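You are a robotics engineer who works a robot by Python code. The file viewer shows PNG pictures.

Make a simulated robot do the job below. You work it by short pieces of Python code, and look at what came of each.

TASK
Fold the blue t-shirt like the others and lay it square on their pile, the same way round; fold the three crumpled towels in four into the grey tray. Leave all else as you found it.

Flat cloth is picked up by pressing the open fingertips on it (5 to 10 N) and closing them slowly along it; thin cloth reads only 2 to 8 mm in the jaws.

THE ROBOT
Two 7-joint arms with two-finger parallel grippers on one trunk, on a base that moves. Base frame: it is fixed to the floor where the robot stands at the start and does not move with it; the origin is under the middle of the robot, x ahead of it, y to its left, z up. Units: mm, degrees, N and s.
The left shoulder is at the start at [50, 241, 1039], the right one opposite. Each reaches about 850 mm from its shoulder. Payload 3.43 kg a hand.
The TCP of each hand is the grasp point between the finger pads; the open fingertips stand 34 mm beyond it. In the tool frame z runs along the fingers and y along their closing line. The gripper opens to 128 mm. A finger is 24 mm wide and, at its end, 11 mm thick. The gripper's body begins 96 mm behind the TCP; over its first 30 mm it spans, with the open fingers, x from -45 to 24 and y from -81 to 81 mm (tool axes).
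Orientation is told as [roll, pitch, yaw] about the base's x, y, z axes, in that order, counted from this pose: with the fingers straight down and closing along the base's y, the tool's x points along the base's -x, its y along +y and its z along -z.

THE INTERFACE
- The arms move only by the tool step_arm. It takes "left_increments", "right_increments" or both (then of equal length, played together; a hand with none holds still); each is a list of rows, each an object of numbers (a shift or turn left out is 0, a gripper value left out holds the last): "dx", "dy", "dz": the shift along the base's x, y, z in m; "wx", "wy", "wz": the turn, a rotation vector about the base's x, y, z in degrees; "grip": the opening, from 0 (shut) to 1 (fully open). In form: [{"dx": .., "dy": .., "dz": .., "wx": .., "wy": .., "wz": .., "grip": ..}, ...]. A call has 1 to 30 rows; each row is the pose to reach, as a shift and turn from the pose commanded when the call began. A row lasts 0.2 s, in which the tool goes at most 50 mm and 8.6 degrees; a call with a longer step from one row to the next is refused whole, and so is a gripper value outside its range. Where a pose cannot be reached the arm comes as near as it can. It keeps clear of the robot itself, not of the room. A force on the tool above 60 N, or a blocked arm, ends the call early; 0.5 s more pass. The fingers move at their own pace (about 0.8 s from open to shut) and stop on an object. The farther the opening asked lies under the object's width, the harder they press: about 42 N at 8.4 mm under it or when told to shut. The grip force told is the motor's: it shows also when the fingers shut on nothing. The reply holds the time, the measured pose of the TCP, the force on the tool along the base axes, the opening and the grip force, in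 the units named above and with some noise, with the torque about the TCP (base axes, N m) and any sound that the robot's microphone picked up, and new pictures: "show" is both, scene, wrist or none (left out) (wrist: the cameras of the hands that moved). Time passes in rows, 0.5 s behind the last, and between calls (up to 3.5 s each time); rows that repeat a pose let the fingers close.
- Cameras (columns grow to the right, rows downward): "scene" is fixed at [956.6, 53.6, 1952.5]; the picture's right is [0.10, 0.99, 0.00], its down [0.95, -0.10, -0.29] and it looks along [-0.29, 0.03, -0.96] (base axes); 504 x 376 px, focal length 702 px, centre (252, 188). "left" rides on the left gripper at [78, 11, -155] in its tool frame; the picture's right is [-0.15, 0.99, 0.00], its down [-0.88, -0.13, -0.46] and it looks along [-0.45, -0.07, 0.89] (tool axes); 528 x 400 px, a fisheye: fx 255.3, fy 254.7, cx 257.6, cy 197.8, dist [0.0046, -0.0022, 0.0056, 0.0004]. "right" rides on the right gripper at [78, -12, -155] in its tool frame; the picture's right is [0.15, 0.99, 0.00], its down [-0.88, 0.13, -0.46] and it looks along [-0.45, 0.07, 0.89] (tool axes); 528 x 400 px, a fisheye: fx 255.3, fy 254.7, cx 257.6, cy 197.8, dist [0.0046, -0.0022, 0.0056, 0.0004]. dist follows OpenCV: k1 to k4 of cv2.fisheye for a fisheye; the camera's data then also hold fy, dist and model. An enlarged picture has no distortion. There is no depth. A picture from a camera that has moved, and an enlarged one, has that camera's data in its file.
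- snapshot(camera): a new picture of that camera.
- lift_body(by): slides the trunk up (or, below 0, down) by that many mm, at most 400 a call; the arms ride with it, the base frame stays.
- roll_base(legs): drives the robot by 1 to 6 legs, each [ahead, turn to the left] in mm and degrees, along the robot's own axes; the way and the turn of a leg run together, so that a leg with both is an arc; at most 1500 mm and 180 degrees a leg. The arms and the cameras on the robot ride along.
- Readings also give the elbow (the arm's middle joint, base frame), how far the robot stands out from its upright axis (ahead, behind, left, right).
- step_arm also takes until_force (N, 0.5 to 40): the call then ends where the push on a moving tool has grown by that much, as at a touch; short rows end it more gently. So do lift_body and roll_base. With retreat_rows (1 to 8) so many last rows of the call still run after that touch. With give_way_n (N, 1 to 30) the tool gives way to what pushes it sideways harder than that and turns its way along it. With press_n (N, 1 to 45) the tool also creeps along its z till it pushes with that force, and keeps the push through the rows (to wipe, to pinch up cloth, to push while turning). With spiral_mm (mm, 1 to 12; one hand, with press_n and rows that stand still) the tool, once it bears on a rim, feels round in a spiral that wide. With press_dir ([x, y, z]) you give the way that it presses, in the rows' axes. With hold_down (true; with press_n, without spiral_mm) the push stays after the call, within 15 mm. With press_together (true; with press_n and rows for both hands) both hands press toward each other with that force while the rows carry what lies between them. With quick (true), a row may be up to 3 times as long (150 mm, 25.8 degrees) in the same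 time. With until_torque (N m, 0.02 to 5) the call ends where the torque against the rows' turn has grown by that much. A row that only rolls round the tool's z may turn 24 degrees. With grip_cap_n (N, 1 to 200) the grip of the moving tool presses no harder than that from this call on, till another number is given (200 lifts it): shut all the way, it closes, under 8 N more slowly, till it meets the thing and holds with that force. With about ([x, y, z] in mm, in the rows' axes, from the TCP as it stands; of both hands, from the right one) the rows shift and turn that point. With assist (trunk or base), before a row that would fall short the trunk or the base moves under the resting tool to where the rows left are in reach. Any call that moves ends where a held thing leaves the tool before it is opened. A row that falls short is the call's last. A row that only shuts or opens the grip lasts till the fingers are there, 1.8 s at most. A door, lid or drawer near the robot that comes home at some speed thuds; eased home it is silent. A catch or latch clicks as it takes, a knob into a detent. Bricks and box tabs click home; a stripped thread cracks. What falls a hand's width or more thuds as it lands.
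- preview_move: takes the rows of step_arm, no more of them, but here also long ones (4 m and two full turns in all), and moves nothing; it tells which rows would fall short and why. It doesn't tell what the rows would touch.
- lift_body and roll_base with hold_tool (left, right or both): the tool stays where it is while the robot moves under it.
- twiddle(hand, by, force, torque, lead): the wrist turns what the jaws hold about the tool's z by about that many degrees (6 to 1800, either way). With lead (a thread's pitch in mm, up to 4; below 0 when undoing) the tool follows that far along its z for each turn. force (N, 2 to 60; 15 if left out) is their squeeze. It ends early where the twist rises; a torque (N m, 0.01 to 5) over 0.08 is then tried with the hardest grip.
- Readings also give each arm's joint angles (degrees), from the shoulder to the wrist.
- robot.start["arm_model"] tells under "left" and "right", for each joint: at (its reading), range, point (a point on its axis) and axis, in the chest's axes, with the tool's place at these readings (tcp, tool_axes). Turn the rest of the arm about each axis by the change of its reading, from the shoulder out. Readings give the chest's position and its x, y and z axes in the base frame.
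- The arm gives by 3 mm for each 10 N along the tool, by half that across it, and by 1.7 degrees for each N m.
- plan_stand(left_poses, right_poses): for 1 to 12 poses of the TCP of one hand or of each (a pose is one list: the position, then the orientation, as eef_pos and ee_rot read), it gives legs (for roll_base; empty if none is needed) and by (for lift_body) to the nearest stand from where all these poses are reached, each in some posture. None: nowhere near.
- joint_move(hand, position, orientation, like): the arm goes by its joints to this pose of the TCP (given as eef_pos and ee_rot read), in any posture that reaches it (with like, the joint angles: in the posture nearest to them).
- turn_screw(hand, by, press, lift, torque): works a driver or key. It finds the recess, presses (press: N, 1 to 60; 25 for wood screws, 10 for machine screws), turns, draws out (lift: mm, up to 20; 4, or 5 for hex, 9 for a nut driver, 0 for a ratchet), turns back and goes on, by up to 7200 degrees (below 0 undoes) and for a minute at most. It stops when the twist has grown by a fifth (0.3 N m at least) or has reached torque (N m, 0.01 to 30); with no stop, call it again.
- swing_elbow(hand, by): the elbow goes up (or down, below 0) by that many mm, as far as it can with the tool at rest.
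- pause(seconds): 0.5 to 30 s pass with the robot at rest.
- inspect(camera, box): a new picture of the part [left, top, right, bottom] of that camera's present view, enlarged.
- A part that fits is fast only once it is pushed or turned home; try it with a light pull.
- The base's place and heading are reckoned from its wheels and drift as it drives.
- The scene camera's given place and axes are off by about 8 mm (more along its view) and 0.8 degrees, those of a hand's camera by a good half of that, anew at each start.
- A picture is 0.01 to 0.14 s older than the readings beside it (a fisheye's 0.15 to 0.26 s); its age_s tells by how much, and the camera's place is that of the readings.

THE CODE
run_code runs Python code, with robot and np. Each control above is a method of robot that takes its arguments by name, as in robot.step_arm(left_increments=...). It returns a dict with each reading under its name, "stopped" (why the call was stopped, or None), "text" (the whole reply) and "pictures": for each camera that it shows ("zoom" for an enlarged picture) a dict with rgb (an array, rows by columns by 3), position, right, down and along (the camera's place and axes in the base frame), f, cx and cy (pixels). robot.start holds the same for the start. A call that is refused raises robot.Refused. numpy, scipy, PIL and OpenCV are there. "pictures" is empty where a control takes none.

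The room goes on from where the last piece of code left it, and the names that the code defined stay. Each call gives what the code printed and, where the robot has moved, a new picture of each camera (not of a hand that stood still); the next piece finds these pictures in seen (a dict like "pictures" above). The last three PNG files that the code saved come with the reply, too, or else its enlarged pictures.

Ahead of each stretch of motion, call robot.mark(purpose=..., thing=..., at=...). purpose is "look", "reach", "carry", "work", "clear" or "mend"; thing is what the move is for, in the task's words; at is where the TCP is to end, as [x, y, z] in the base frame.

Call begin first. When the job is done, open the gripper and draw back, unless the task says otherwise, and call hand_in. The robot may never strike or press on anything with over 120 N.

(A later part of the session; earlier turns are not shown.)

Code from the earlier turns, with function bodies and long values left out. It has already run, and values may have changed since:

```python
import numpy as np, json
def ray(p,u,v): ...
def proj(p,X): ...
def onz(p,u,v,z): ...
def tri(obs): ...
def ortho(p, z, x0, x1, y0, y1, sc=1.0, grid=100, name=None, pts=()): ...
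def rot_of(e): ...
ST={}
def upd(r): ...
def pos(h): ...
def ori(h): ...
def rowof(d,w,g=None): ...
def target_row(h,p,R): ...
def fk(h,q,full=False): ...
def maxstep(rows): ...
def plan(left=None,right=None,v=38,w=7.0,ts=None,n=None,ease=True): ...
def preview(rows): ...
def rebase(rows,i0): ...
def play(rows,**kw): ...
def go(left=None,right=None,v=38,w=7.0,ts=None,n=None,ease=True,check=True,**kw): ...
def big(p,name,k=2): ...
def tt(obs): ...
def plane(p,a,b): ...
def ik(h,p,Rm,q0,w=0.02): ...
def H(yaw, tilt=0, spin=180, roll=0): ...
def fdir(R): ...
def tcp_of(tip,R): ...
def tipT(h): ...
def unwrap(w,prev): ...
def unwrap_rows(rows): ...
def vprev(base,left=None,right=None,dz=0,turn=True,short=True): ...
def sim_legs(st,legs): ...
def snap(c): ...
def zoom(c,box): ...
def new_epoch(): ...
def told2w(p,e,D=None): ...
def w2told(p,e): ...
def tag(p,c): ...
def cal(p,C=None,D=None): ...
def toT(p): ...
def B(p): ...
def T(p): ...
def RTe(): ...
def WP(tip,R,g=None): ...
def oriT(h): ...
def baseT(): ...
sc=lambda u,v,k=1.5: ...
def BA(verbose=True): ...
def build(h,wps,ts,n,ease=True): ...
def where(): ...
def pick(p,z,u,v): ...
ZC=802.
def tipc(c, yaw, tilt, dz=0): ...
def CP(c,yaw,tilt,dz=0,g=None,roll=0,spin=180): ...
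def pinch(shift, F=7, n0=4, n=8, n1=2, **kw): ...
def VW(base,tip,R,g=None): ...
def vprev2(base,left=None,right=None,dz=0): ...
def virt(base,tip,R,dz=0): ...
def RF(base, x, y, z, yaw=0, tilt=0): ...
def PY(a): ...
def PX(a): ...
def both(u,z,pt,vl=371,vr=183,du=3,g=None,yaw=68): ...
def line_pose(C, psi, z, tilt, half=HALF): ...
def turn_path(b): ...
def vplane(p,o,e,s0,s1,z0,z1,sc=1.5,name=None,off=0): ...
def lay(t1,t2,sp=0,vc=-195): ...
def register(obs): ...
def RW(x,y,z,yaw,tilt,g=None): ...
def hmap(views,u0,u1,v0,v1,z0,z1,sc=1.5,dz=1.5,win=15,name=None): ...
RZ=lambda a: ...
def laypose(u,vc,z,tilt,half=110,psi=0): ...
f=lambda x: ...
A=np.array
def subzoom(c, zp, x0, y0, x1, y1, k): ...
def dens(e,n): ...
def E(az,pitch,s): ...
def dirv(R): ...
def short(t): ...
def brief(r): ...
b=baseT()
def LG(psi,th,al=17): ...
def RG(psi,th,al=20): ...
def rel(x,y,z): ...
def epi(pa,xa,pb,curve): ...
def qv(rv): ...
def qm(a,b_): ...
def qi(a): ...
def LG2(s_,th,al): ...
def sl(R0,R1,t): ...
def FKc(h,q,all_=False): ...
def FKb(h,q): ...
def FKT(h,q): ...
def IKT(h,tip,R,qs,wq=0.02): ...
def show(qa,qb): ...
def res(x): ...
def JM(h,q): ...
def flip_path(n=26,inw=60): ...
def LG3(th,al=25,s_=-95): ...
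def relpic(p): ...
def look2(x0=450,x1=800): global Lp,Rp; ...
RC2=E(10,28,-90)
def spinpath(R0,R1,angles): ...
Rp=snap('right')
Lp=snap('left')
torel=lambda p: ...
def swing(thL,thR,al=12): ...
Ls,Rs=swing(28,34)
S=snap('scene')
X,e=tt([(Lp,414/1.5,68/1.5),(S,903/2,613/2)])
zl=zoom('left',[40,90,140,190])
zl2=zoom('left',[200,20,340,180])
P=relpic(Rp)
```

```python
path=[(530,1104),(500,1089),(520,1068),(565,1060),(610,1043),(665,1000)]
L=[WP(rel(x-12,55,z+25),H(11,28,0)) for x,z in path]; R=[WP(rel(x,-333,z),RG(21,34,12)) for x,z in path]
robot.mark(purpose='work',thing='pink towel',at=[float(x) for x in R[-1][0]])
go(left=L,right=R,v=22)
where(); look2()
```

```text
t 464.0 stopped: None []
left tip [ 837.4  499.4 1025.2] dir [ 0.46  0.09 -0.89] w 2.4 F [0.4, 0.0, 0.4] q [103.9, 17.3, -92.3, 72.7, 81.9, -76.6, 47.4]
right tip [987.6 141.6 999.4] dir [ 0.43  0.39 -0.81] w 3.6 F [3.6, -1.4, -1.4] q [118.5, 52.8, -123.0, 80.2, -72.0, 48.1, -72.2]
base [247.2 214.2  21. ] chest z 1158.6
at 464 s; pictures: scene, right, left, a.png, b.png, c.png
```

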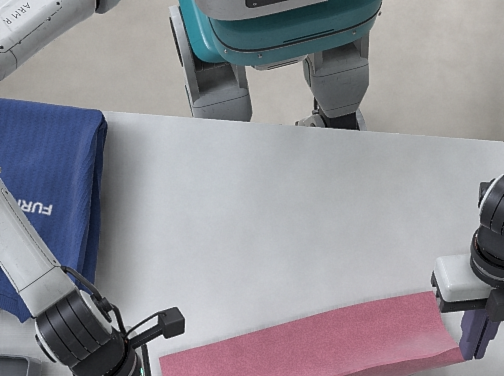

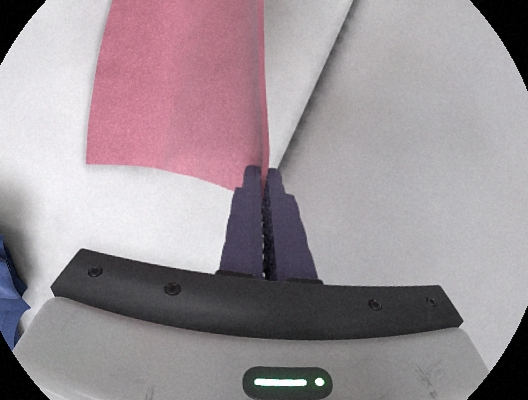

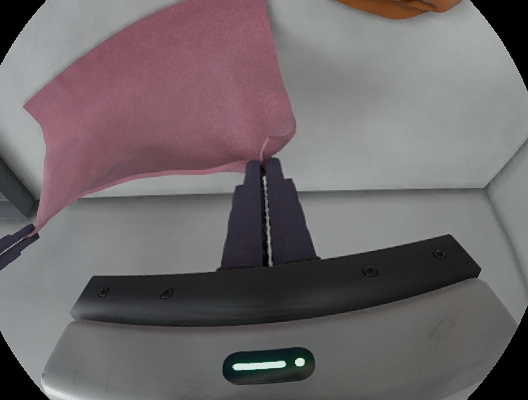

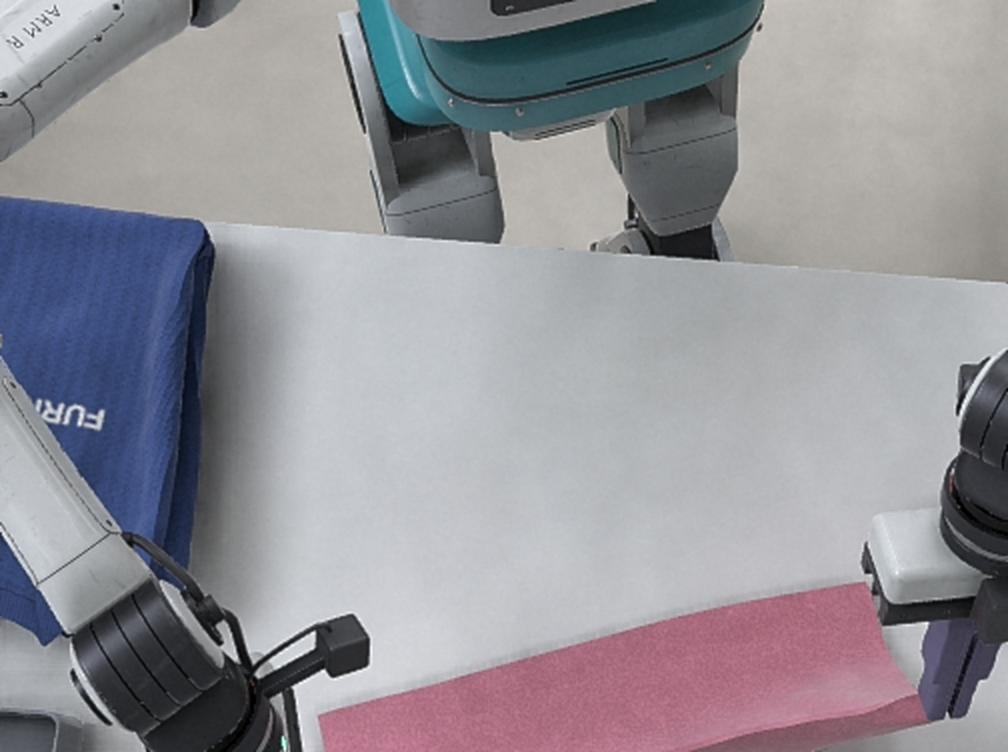

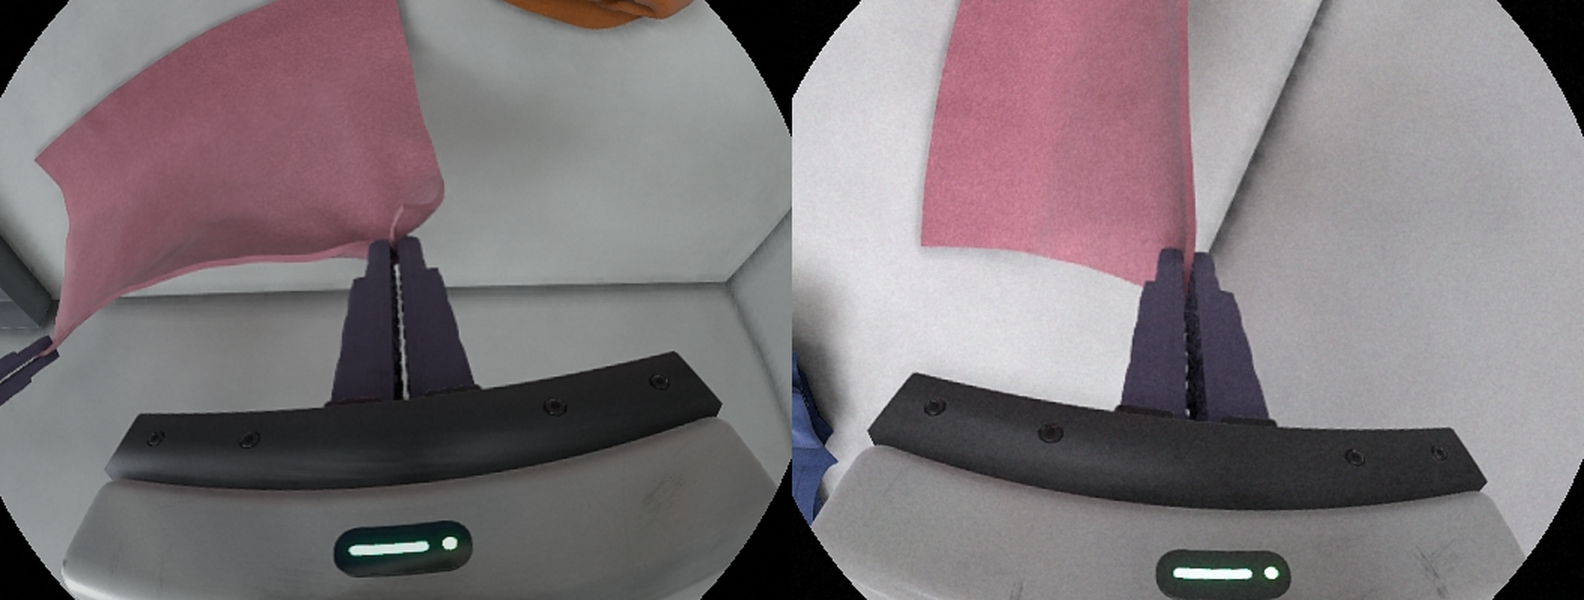

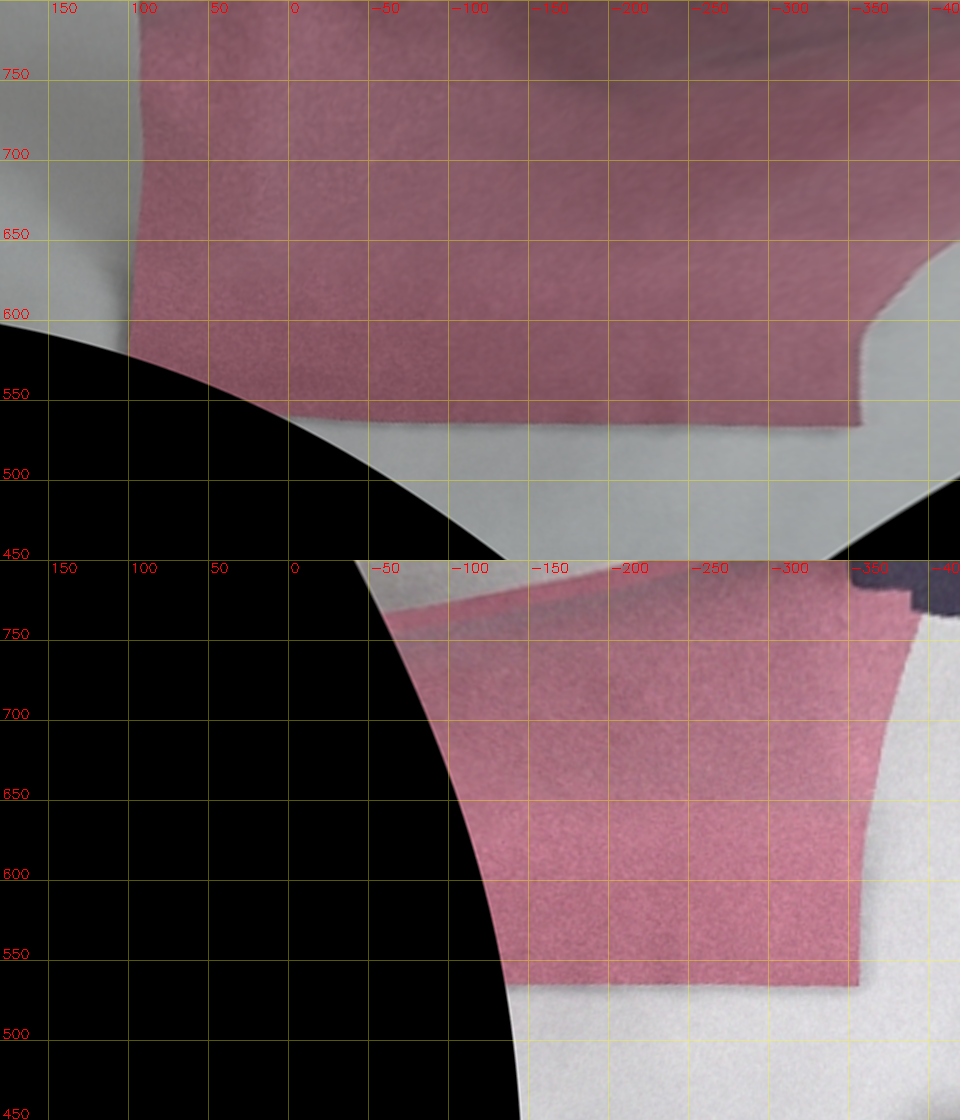

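```python
pr=[(698,955,34),(702,925,35),(650,915,38),(598,875,41),(570,834,43)]
pl=[(693,979,28),(698,947,28),(644,932,28),(590,886,28),(560,836,28)]
yl=[53,51,50,49,48]; yr=[-335,-337,-339,-340,-341]
L=[WP(rel(x,y,z),H(13,t,0)) for (x,z,t),y in zip(pl,yl)]; R=[WP(rel(x,y,z),RG(21,t,12)) for (x,z,t),y in zip(pr,yr)]
robot.mark(purpose='work',thing='pink towel',at=[float(x) for x in R[-1][0]])
go(left=L,right=R,v=20)
where(); look2(480,760)
```

```text
t 468.2 stopped: None []
left tip [752.2 460.2 836.4] dir [ 0.46  0.1  -0.88] w 2.4 F [-0.7, -1.0, 1.5] q [89.8, 23.5, -104.7, 99.1, 59.1, -66.7, 77.5]
right tip [901.1 100.4 834.8] dir [ 0.55  0.43 -0.72] w 3.6 F [4.7, -2.3, -0.9] q [95.8, 73.3, -121.4, 107.6, -127.0, 25.4, -36.6]
base [247.2 214.2  21. ] chest z 1157.4
at 468 s; pictures: scene, right, left, a.png, b.png, c.png
```

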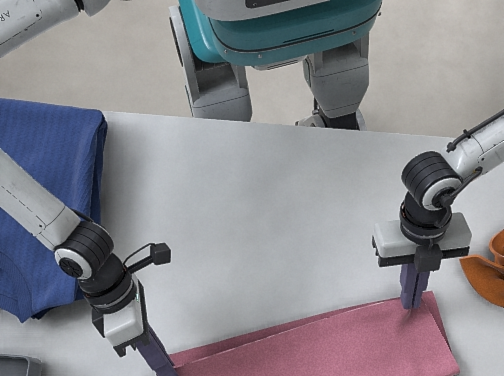

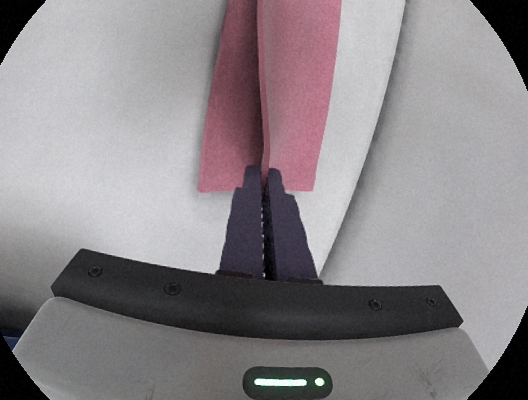

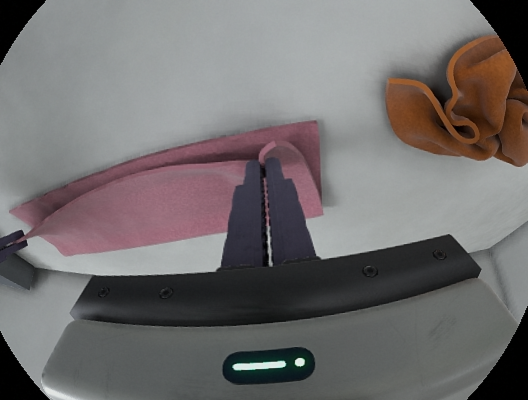

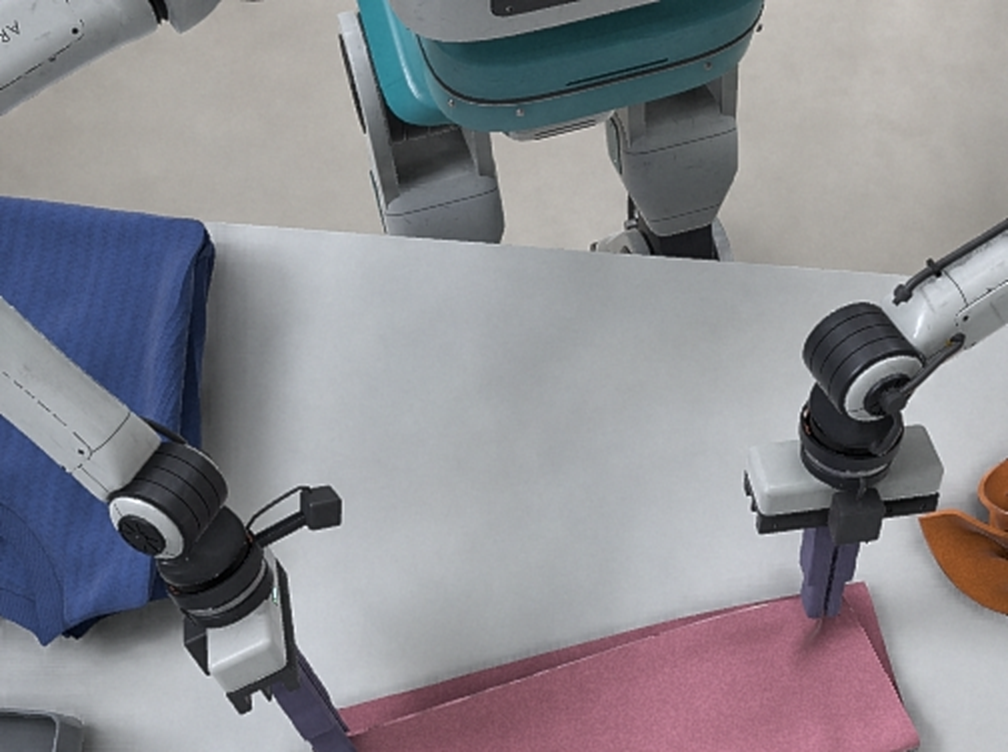

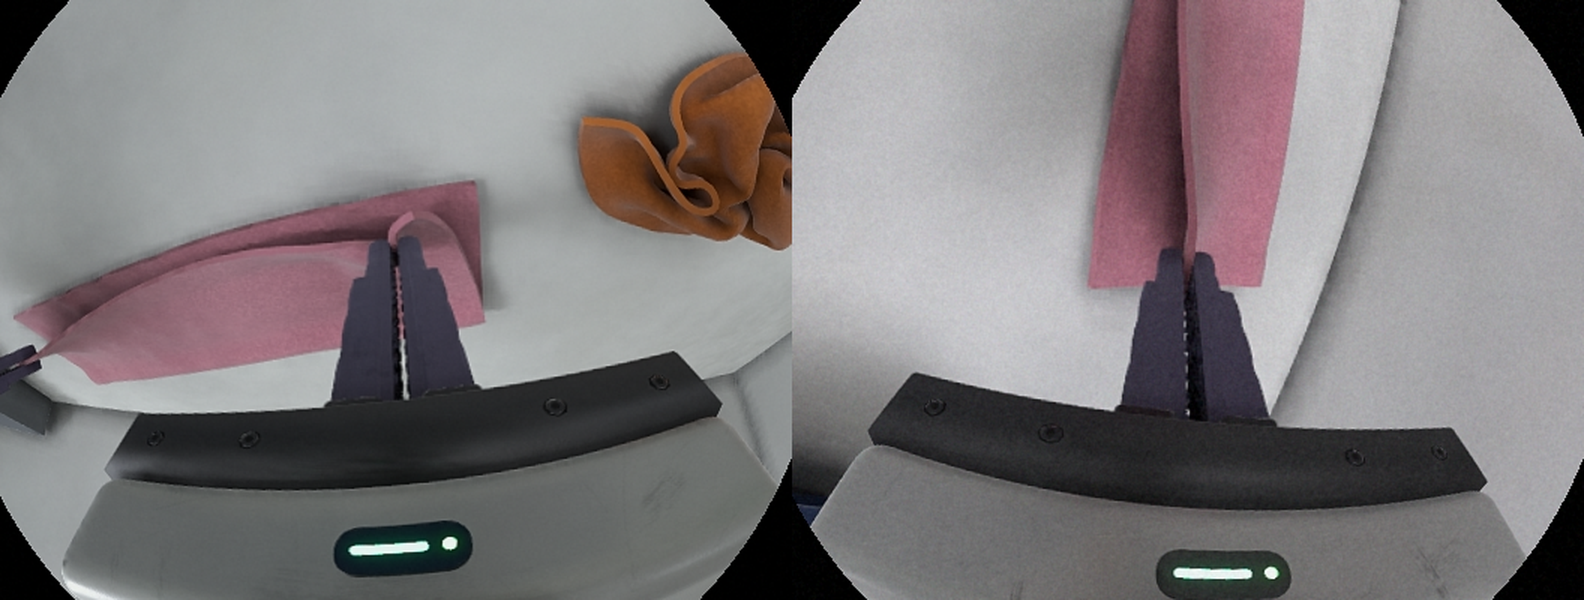

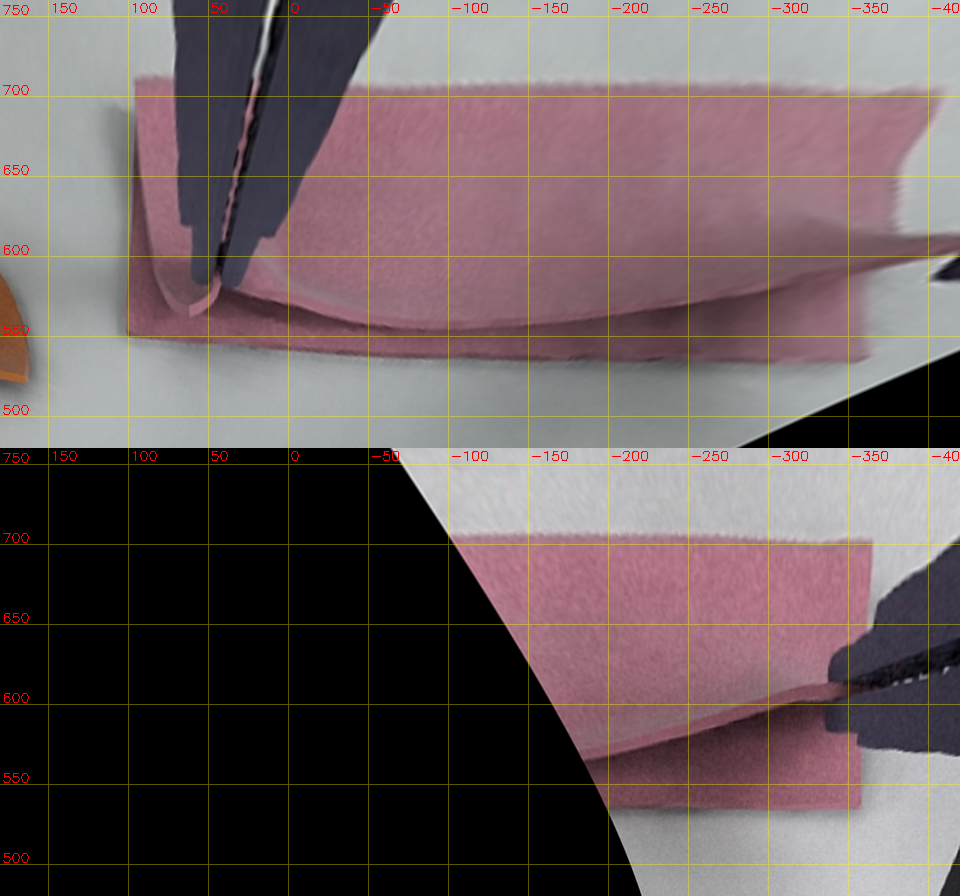

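```python
S=snap('scene')
for n,o in (('foldR',[(Rp,(1262-792)/1.5,286/1.5),(Lp,98/1.5,383/1.5)]),('cornR',[(Rp,(1089-792)/1.5,287/1.5),(Lp,14/1.5,319/1.5)]),('foldL',[(S,918/2,745/2),(Lp,484/1.5,321/1.5)]),('cornL',[(S,864/2,583/2),(Lp,475/1.5,181/1.5)])):
    X,e=tt(o); print(n,torel(X).round(0),e)
zl=zoom('left',[220,100,350,230]); big(zl,'a.png',1.3)
zl2=zoom('left',[0,170,110,280]); big(zl2,'b.png',1.3)
zr=zoom('right',[180,90,340,250]); big(zr,'c.png',1.3)
```

```text
foldR [ 676. -359.  820.] [1.6, 1.6]
cornR [ 536. -357.  806.] [1.1, 1.1]
foldL [695.  93. 811.] [1.6, 1.6]
cornL [563. 102. 790.] [0.6, 0.6]
at 468 s; pictures: a.png, b.png, c.png
```

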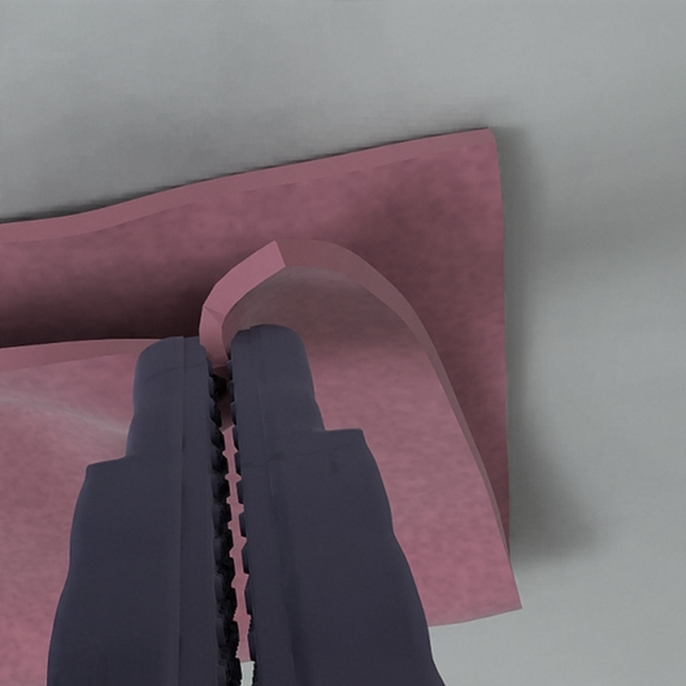

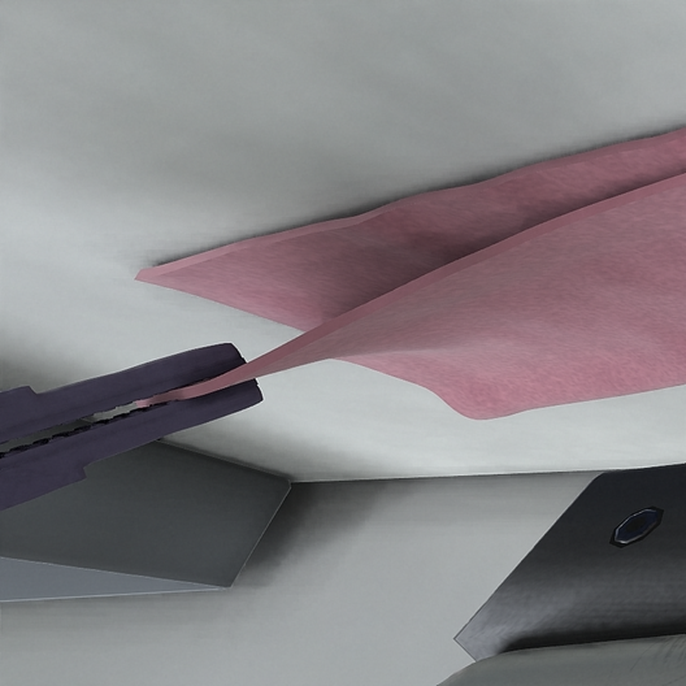

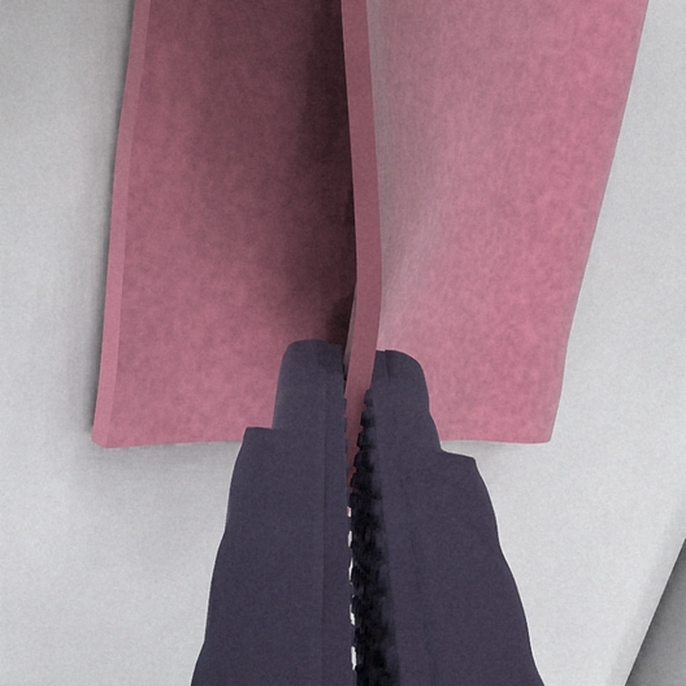

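```python
RLr=H(15,24,0); RRr=RG(21,45,12)
pL=rel(561,48,819); pR=rel(568,-341,823)
robot.mark(purpose='clear',thing='pink towel',at=[float(x) for x in B(tcp_of(pR,RRr))])
dR=dirv(RRr)
L=[WP(pL,RLr,0),WP(rel(561,63,819),RLr,34),WP(rel(556,66,850),RLr,34)]
R=[WP(pR,RRr,0),WP(pR,RRr,20),WP(pR-42*dR+[0,0,2],RRr,20)]
go(left=L,right=R,ts=[0.27,0.68,1.0],n=11)
where(); look2(480,760)
```

```text
t 470.9 stopped: None []
left tip [743.2 474.9 849.9] dir [ 0.39  0.11 -0.91] w 34.0 F [1.1, 0.7, -1.0] q [91.0, 24.8, -102.3, 97.9, 65.5, -70.4, 73.6]
right tip [875.5  80.6 853.9] dir [ 0.57  0.44 -0.69] w 20.0 F [3.9, -1.6, -2.9] q [95.7, 82.0, -119.2, 115.3, -129.8, 26.8, -38.2]
base [247.2 214.2  21. ] chest z 1157.4
at 471 s; pictures: scene, right, left, a.png, b.png, c.png
```

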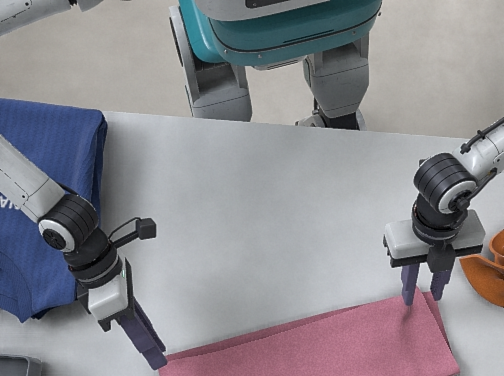

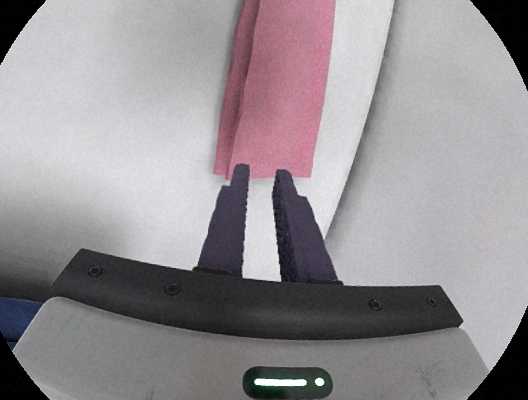

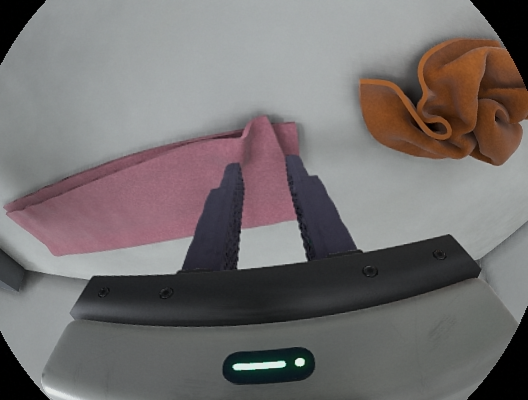

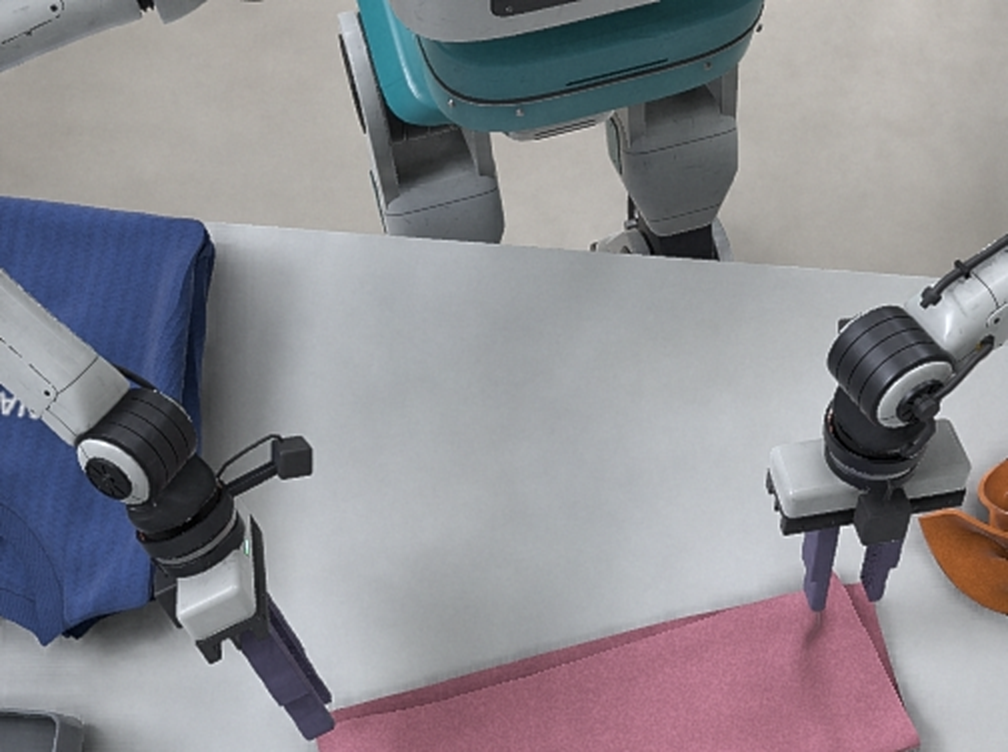

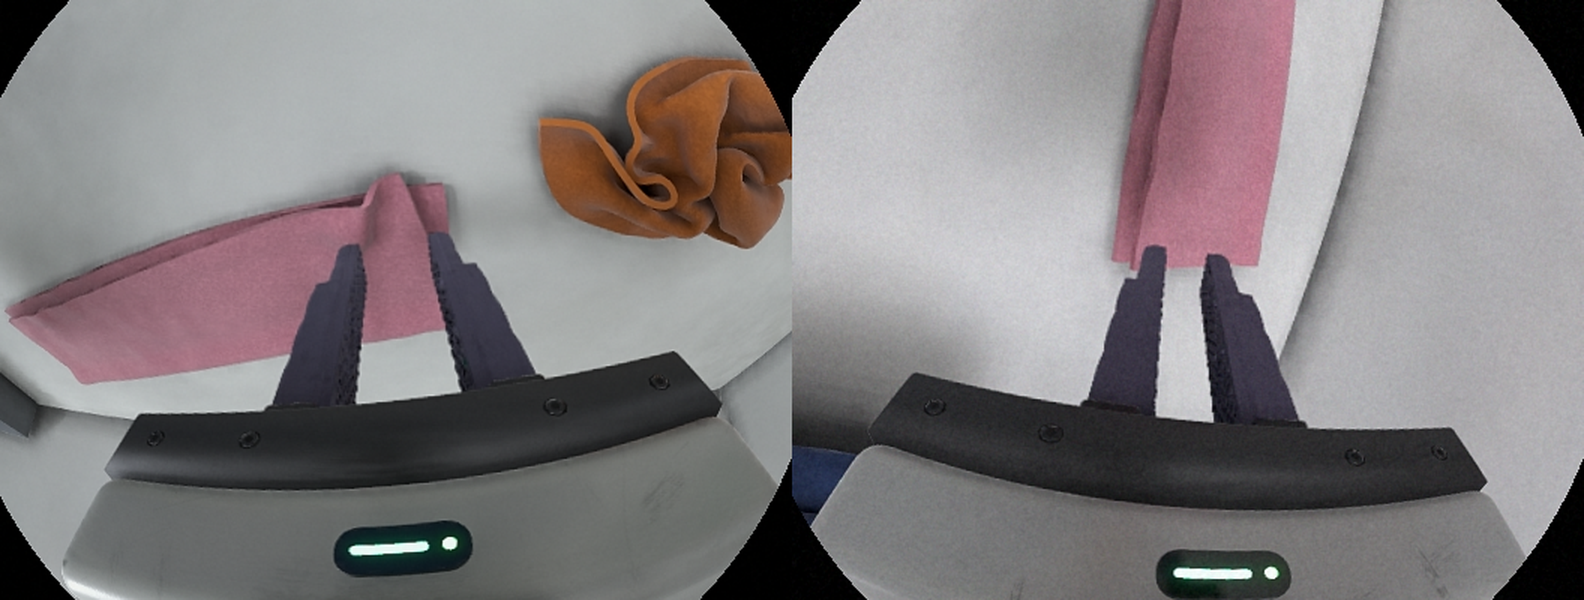

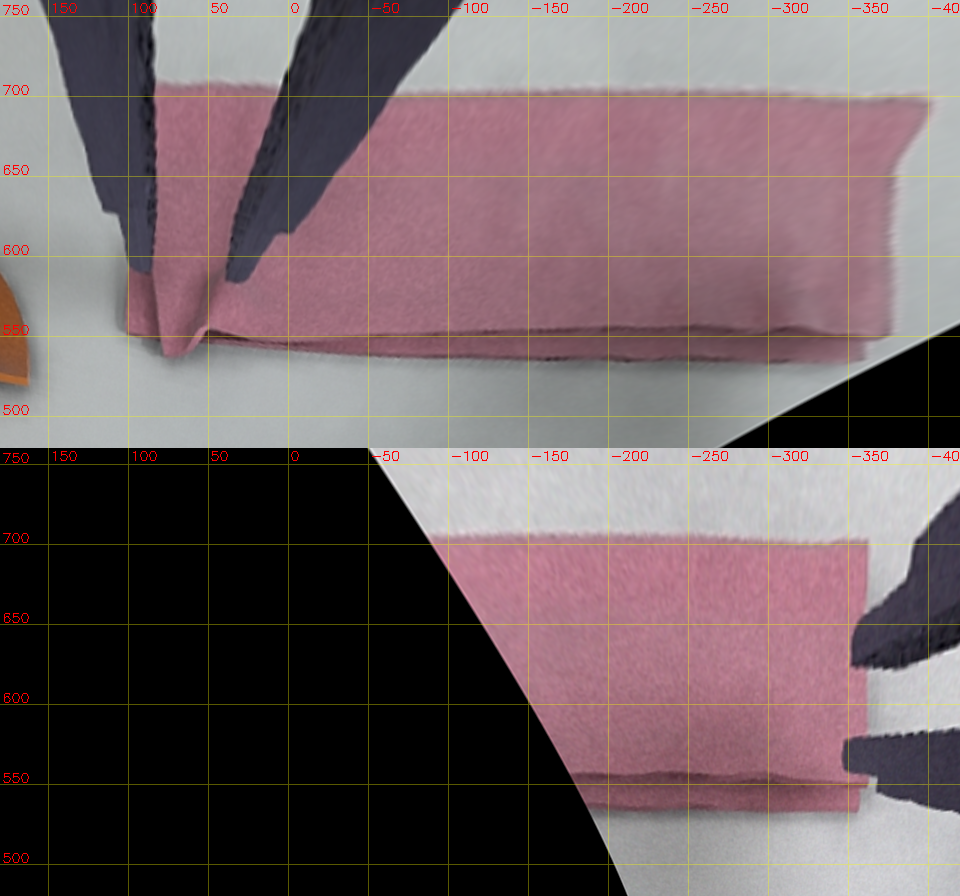

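```python
zl=zoom('left',[215,90,335,210]); big(zl,'a.png',1.3)
zs=zoom('scene',[380,270,480,376]); big(zs,'b.png',1.6)
zr=zoom('right',[200,0,360,100]); big(zr,'c.png',1.3)
```

```text
at 471 s; pictures: a.png, b.png, c.png
```

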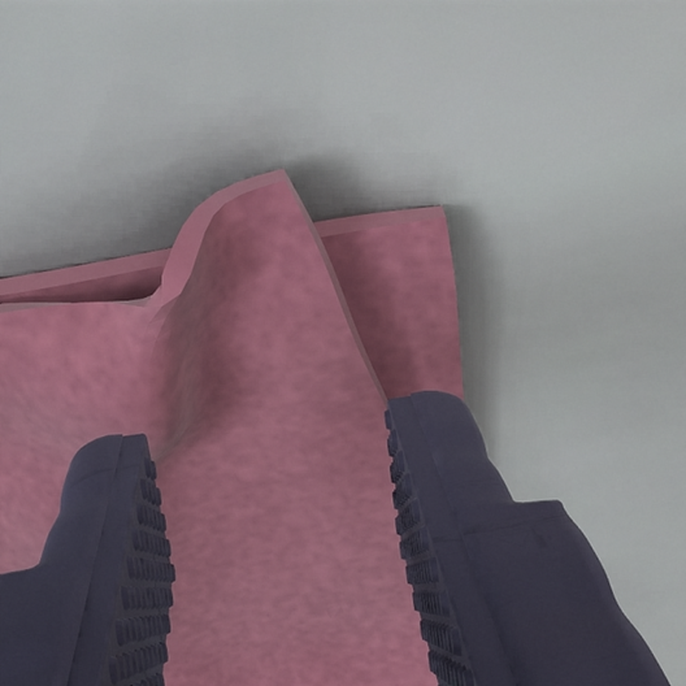

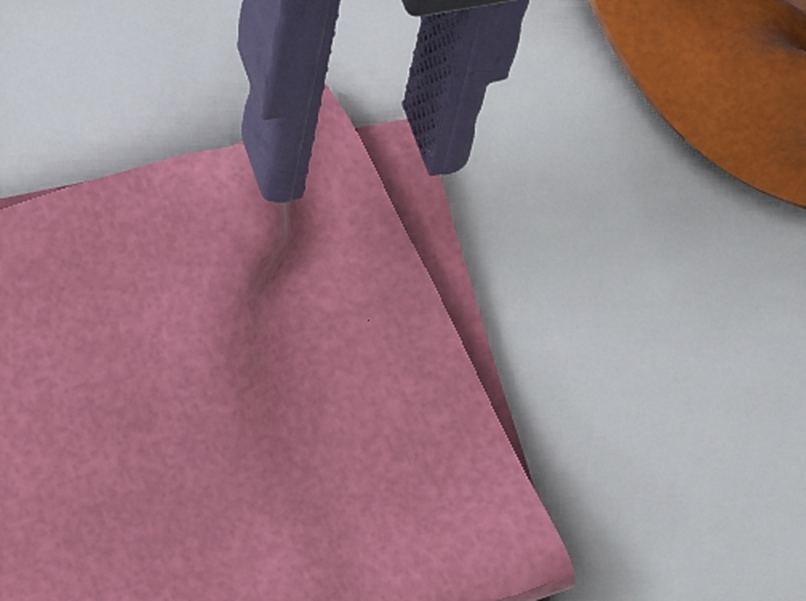

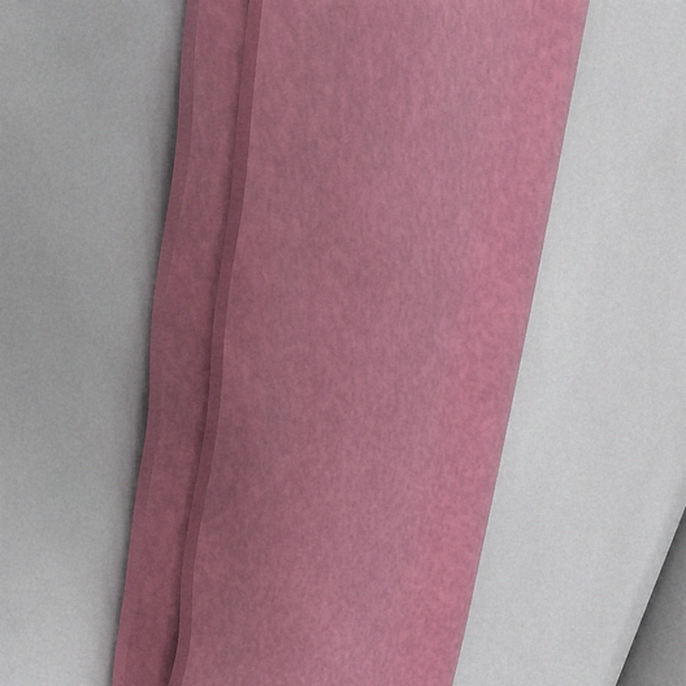

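```python
def RF2(th,roll,yaw=21): return RZ(yaw)*PY(th)*PX(roll)*H(0)
def foldpath(th0,th1,rl,x0=621,y0=45,x1=608,y1=-309):
    P=[]
    for s,z in ((0,812),(0.08,860),(0.28,935),(0.5,965),(0.72,935),(0.92,865),(1,826)):
        P.append((rel(x0+(x1-x0)*s,y0+(y1-y0)*s,z),RF2(th0+(th1-th0)*s,rl*s)))
    return P
for th0,th1,rl in((10,10,45),(15,15,45),(20,20,45),(25,25,45),(15,15,60),(20,10,60)):
    pre=[(rel(560,-250,920),sl(oriT('right'),RF2(th0,0),0.4)),(rel(600,-80,900),sl(oriT('right'),RF2(th0,0),0.8)),(rel(625,60,860),RF2(th0,0))]
    print(th0,th1,rl,short(vprev2(b,right=pre+foldpath(th0,th1,rl))))
q=A(ST['right_joint angles'])
for t_,R_ in pre+foldpath(20,10,60): q,e=IKT('right',t_,R_,q); print(q.round(0),round(e,1))
print(ZC, RC2.as_euler('xyz',degrees=True), oriT('left').as_euler('xyz',degrees=True))
```

```text
10 10 45 right hand would fall short: row 3 (row 3: the arm would meet the robot's body; short by 5.0 mm and 1.0 degrees; another posture of the arm reaches the last pose)
15 15 45 OK
20 20 45 right hand would fall short: row 4 (row 4: the arm would meet the other arm; short by 23.0 mm and 0.0 degrees; another posture of the arm reaches the last pose)
25 25 45 right hand would fall short: row 3, 4, 5 (row 3: the arm would meet the other arm; short by 35.0 mm and 5.0 degrees; another posture of the arm reaches the last pose)
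15 15 60 right hand would fall short: row 10 (row 10: the arm is stretched; short by 29.0 mm and 3.0 degrees; the last pose is in reach with the trunk moved by -100.0 mm)
20 10 60 right hand would fall short: row 4, 10 (row 4: the arm would meet the other arm; short by 23.0 mm and 0.0 degrees; the last pose is in reach with the trunk moved by -200.0 mm)
[ 101.   60. -108.  119. -124.   61.   15.] 0.0
[  95.   22.  -99.   89. -111.   74.   54.] 0.0
[  88.   -8.  -96.   50. -106.   74.   61.] 0.0
[  83.   -5.  -98.   53. -109.   70.   63.] 0.0
[  87.    5.  -94.   65. -105.   71.   62.] 0.0
[ 90.  25. -85.  77. -94.  71.  50.] 0.0
[ 85.  39. -75.  77. -80.  71.  31.] 0.0
[ 74.  46. -66.  64. -65.  75.   6.] 0.0
[ 69.  36. -60.  24. -57.  91. -25.] 0.0
[ 68.  31. -60.   8. -54.  94. -36.] 11.0
802.0 [-2.80000000e+01  1.27222187e-14  1.00000000e+02] [  0.5        -24.2         14.70186416]
at 471 s; pictures: scene
```

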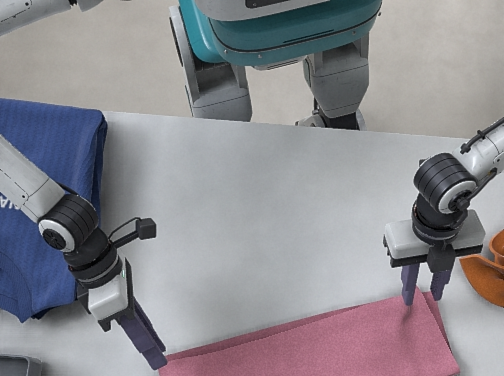

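```python
RLs=H(18,22,0)
robot.mark(purpose='work',thing='corner of the pink towel',at=[float(x) for x in B(tcp_of(rel(560,105,814),RLs))])
RRn=oriT('right'); RPn=RF2(22,0)
L=[WP(rel(559,62,826),RLs,34),WP(rel(560,68,813.5),RLs,34),WP(rel(562,88,813),RLs,34),WP(rel(562,108,814),RLs,34),WP(rel(555,130,860),RLs,34)]
R=[WP(rel(538,-342,875),sl(RRn,RPn,0.08),24),WP(rel(545,-325,895),sl(RRn,RPn,0.2),28),WP(rel(555,-295,910),sl(RRn,RPn,0.35),32),WP(rel(565,-265,920),sl(RRn,RPn,0.5),36),WP(rel(575,-235,925),sl(RRn,RPn,0.62),40)]
go(left=L,right=R,ts=[0.18,0.36,0.58,0.78,1.0],n=14)
where(); look2(480,760)
```

```text
t 474.0 stopped: None []
left tip [718.5 533.9 860. ] dir [ 0.35  0.11 -0.93] w 33.2 F [-0.6, -0.5, -1.3] q [93.2, 34.6, -102.7, 101.3, 70.0, -69.7, 69.3]
right tip [867.9 200.4 925.4] dir [ 0.51  0.19 -0.84] w 38.8 F [4.4, -2.6, -1.5] q [101.3, 52.0, -105.1, 111.5, -116.2, 66.3, 32.6]
base [247.2 214.2  21. ] chest z 1158.3
at 474 s; pictures: scene, right, left, a.png, b.png, c.png
```

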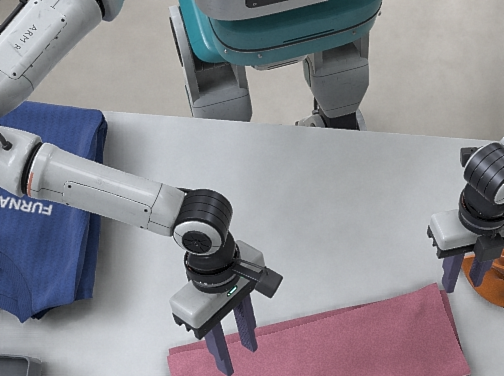

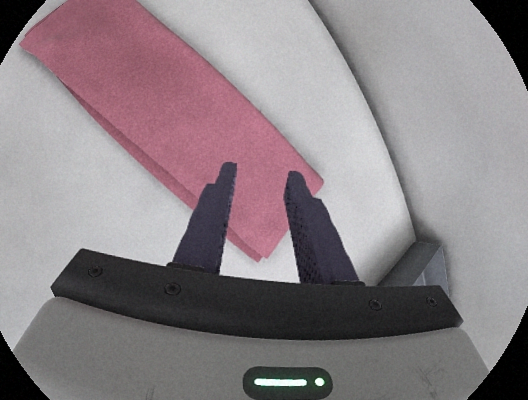

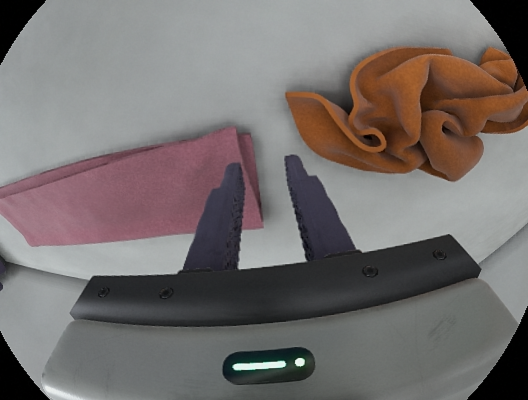

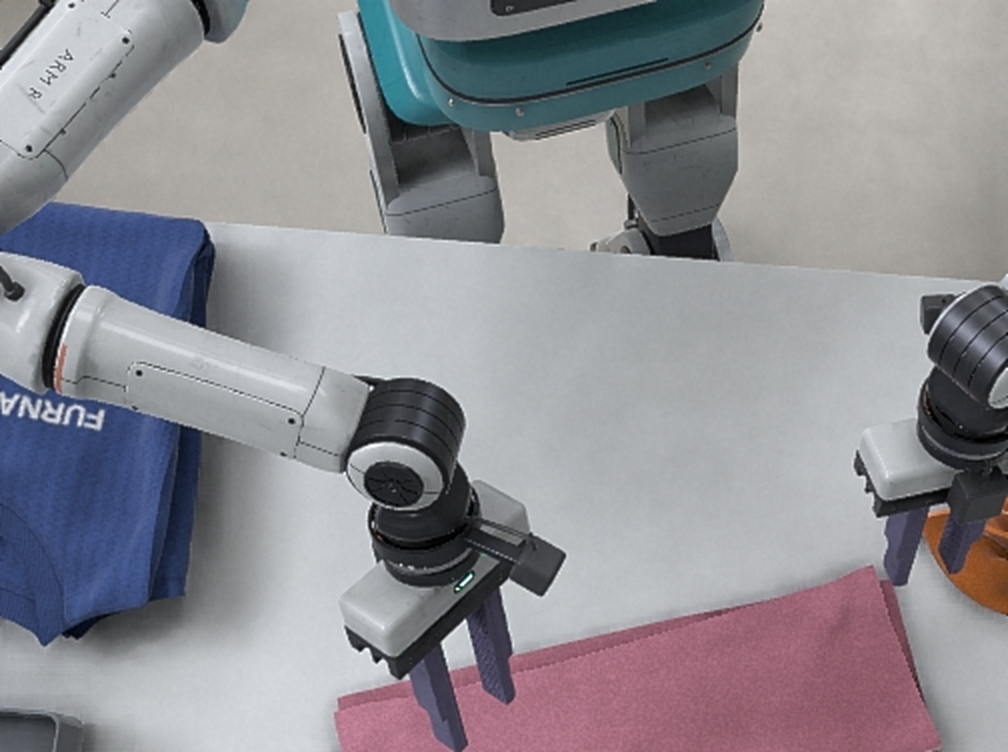

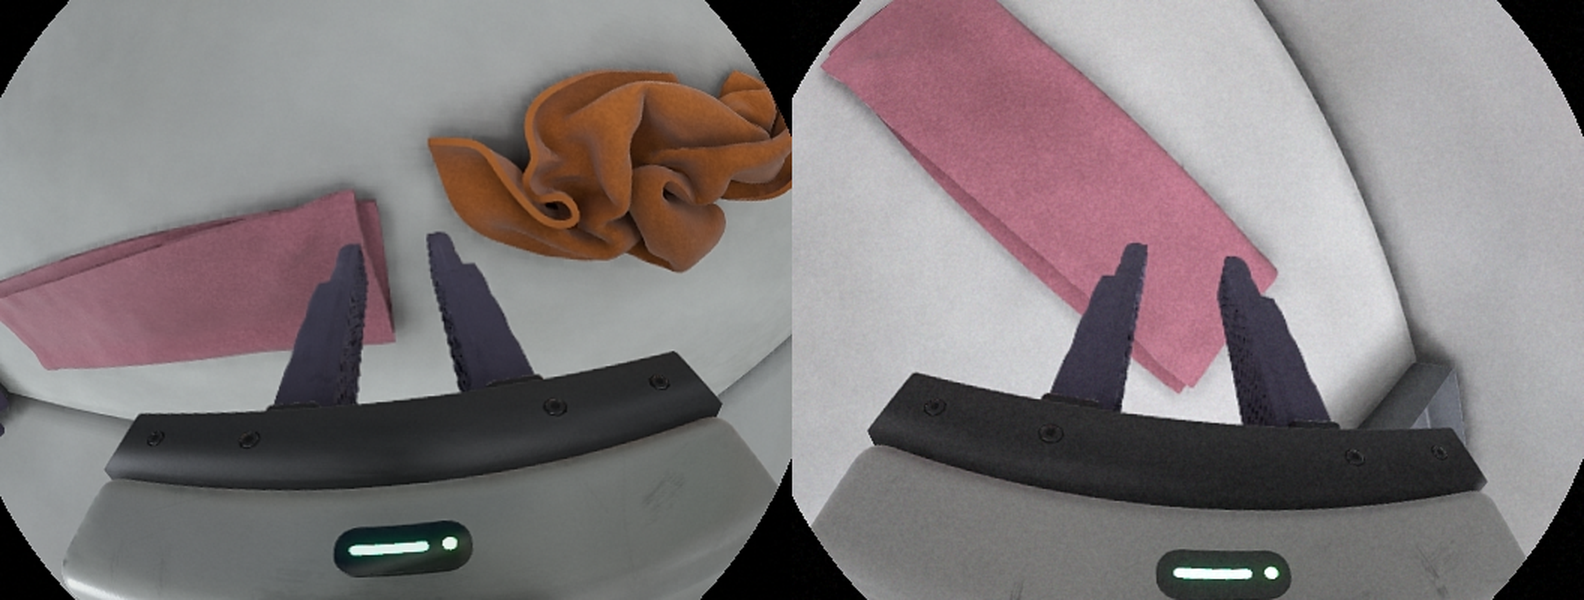

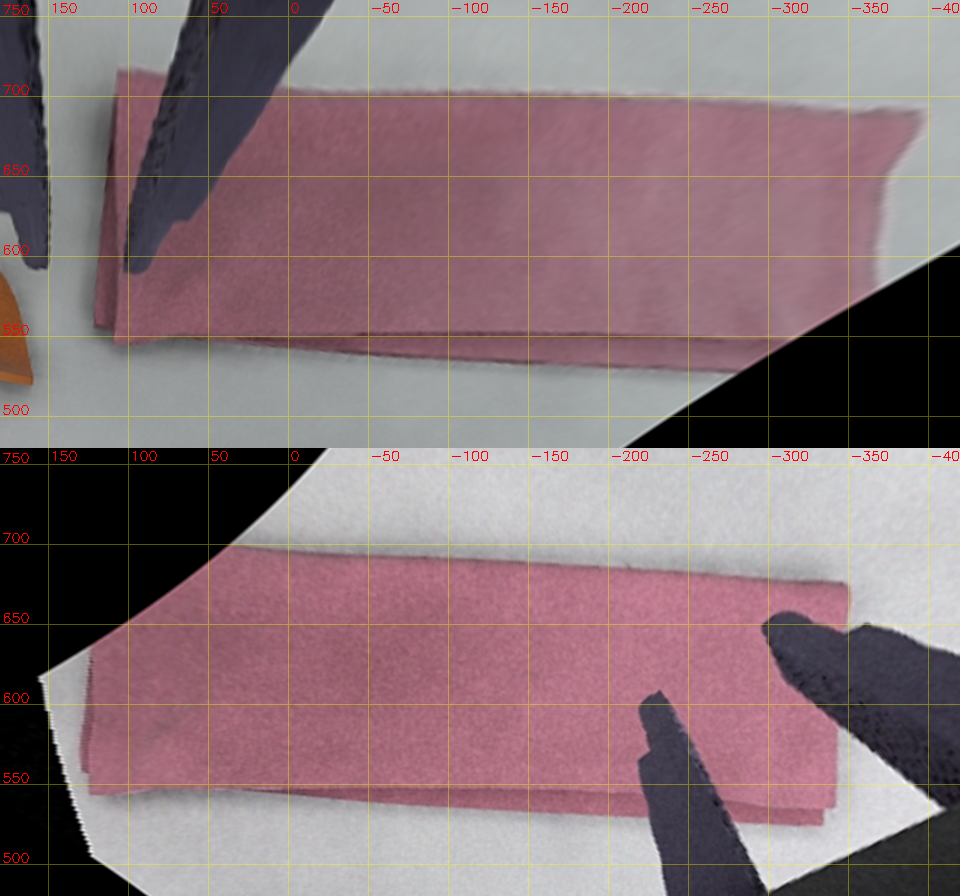

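```python
OL2=zoom('left',[275,10,528,210])
RP2=RF2(22,0,18)
cP=rel(623,77,0)[:2]
tp=tipc((cP[0],cP[1],809),18,22,dz=0)-A([9*np.cos(np.radians(18)),9*np.sin(np.radians(18)),0])
print(tp,torel(tp))
RL0=oriT('left'); RRn=oriT('right')
pre=tp+[0,0,40]
robot.mark(purpose='reach',thing='end of the pink towel',at=[float(x) for x in B(tcp_of(pre,RP2))])
L=[WP((680,610,930),sl(RL0,RC2,0.3),32),WP((615,690,960),sl(RL0,RC2,0.7),30),WP((570,720,960),RC2,30)]
R=[WP(rel(595,-140,920),sl(RRn,RP2,0.5),40),WP(rel(615,-10,895),sl(RRn,RP2,0.9),40),WP(pre,RP2,40)]
print(short(vprev2(b,left=[((570,720,960),RC2)],right=[(pre,RP2),(tp,RP2)]+foldpath(22,22,48,623,60,604,-285))))
go(left=L,right=R,v=34)
where(); look2(480,760)
```

```text
[801.45513909 509.40143918 812.74606593] [623.27146554  76.98576424 812.74606593]
REFUSED give rows for one hand, or as many for the one as for the other
t 477.0 stopped: None []
left tip [569.6 720.3 960. ] dir [ 0.46  0.09 -0.88] w 30.4 F [1.7, -0.4, 0.5] q [98.3, 83.2, -90.8, 120.3, 81.4, -71.2, 118.0]
right tip [801.4 509.2 852.1] dir [ 0.36  0.11 -0.93] w 38.8 F [2.0, -2.8, -0.7] q [87.1, -11.7, -98.1, 47.2, -107.2, 72.9, 65.5]
base [247.2 214.2  21. ] chest z 1158.1
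at 477 s; pictures: scene, right, left, a.png, b.png, c.png
```

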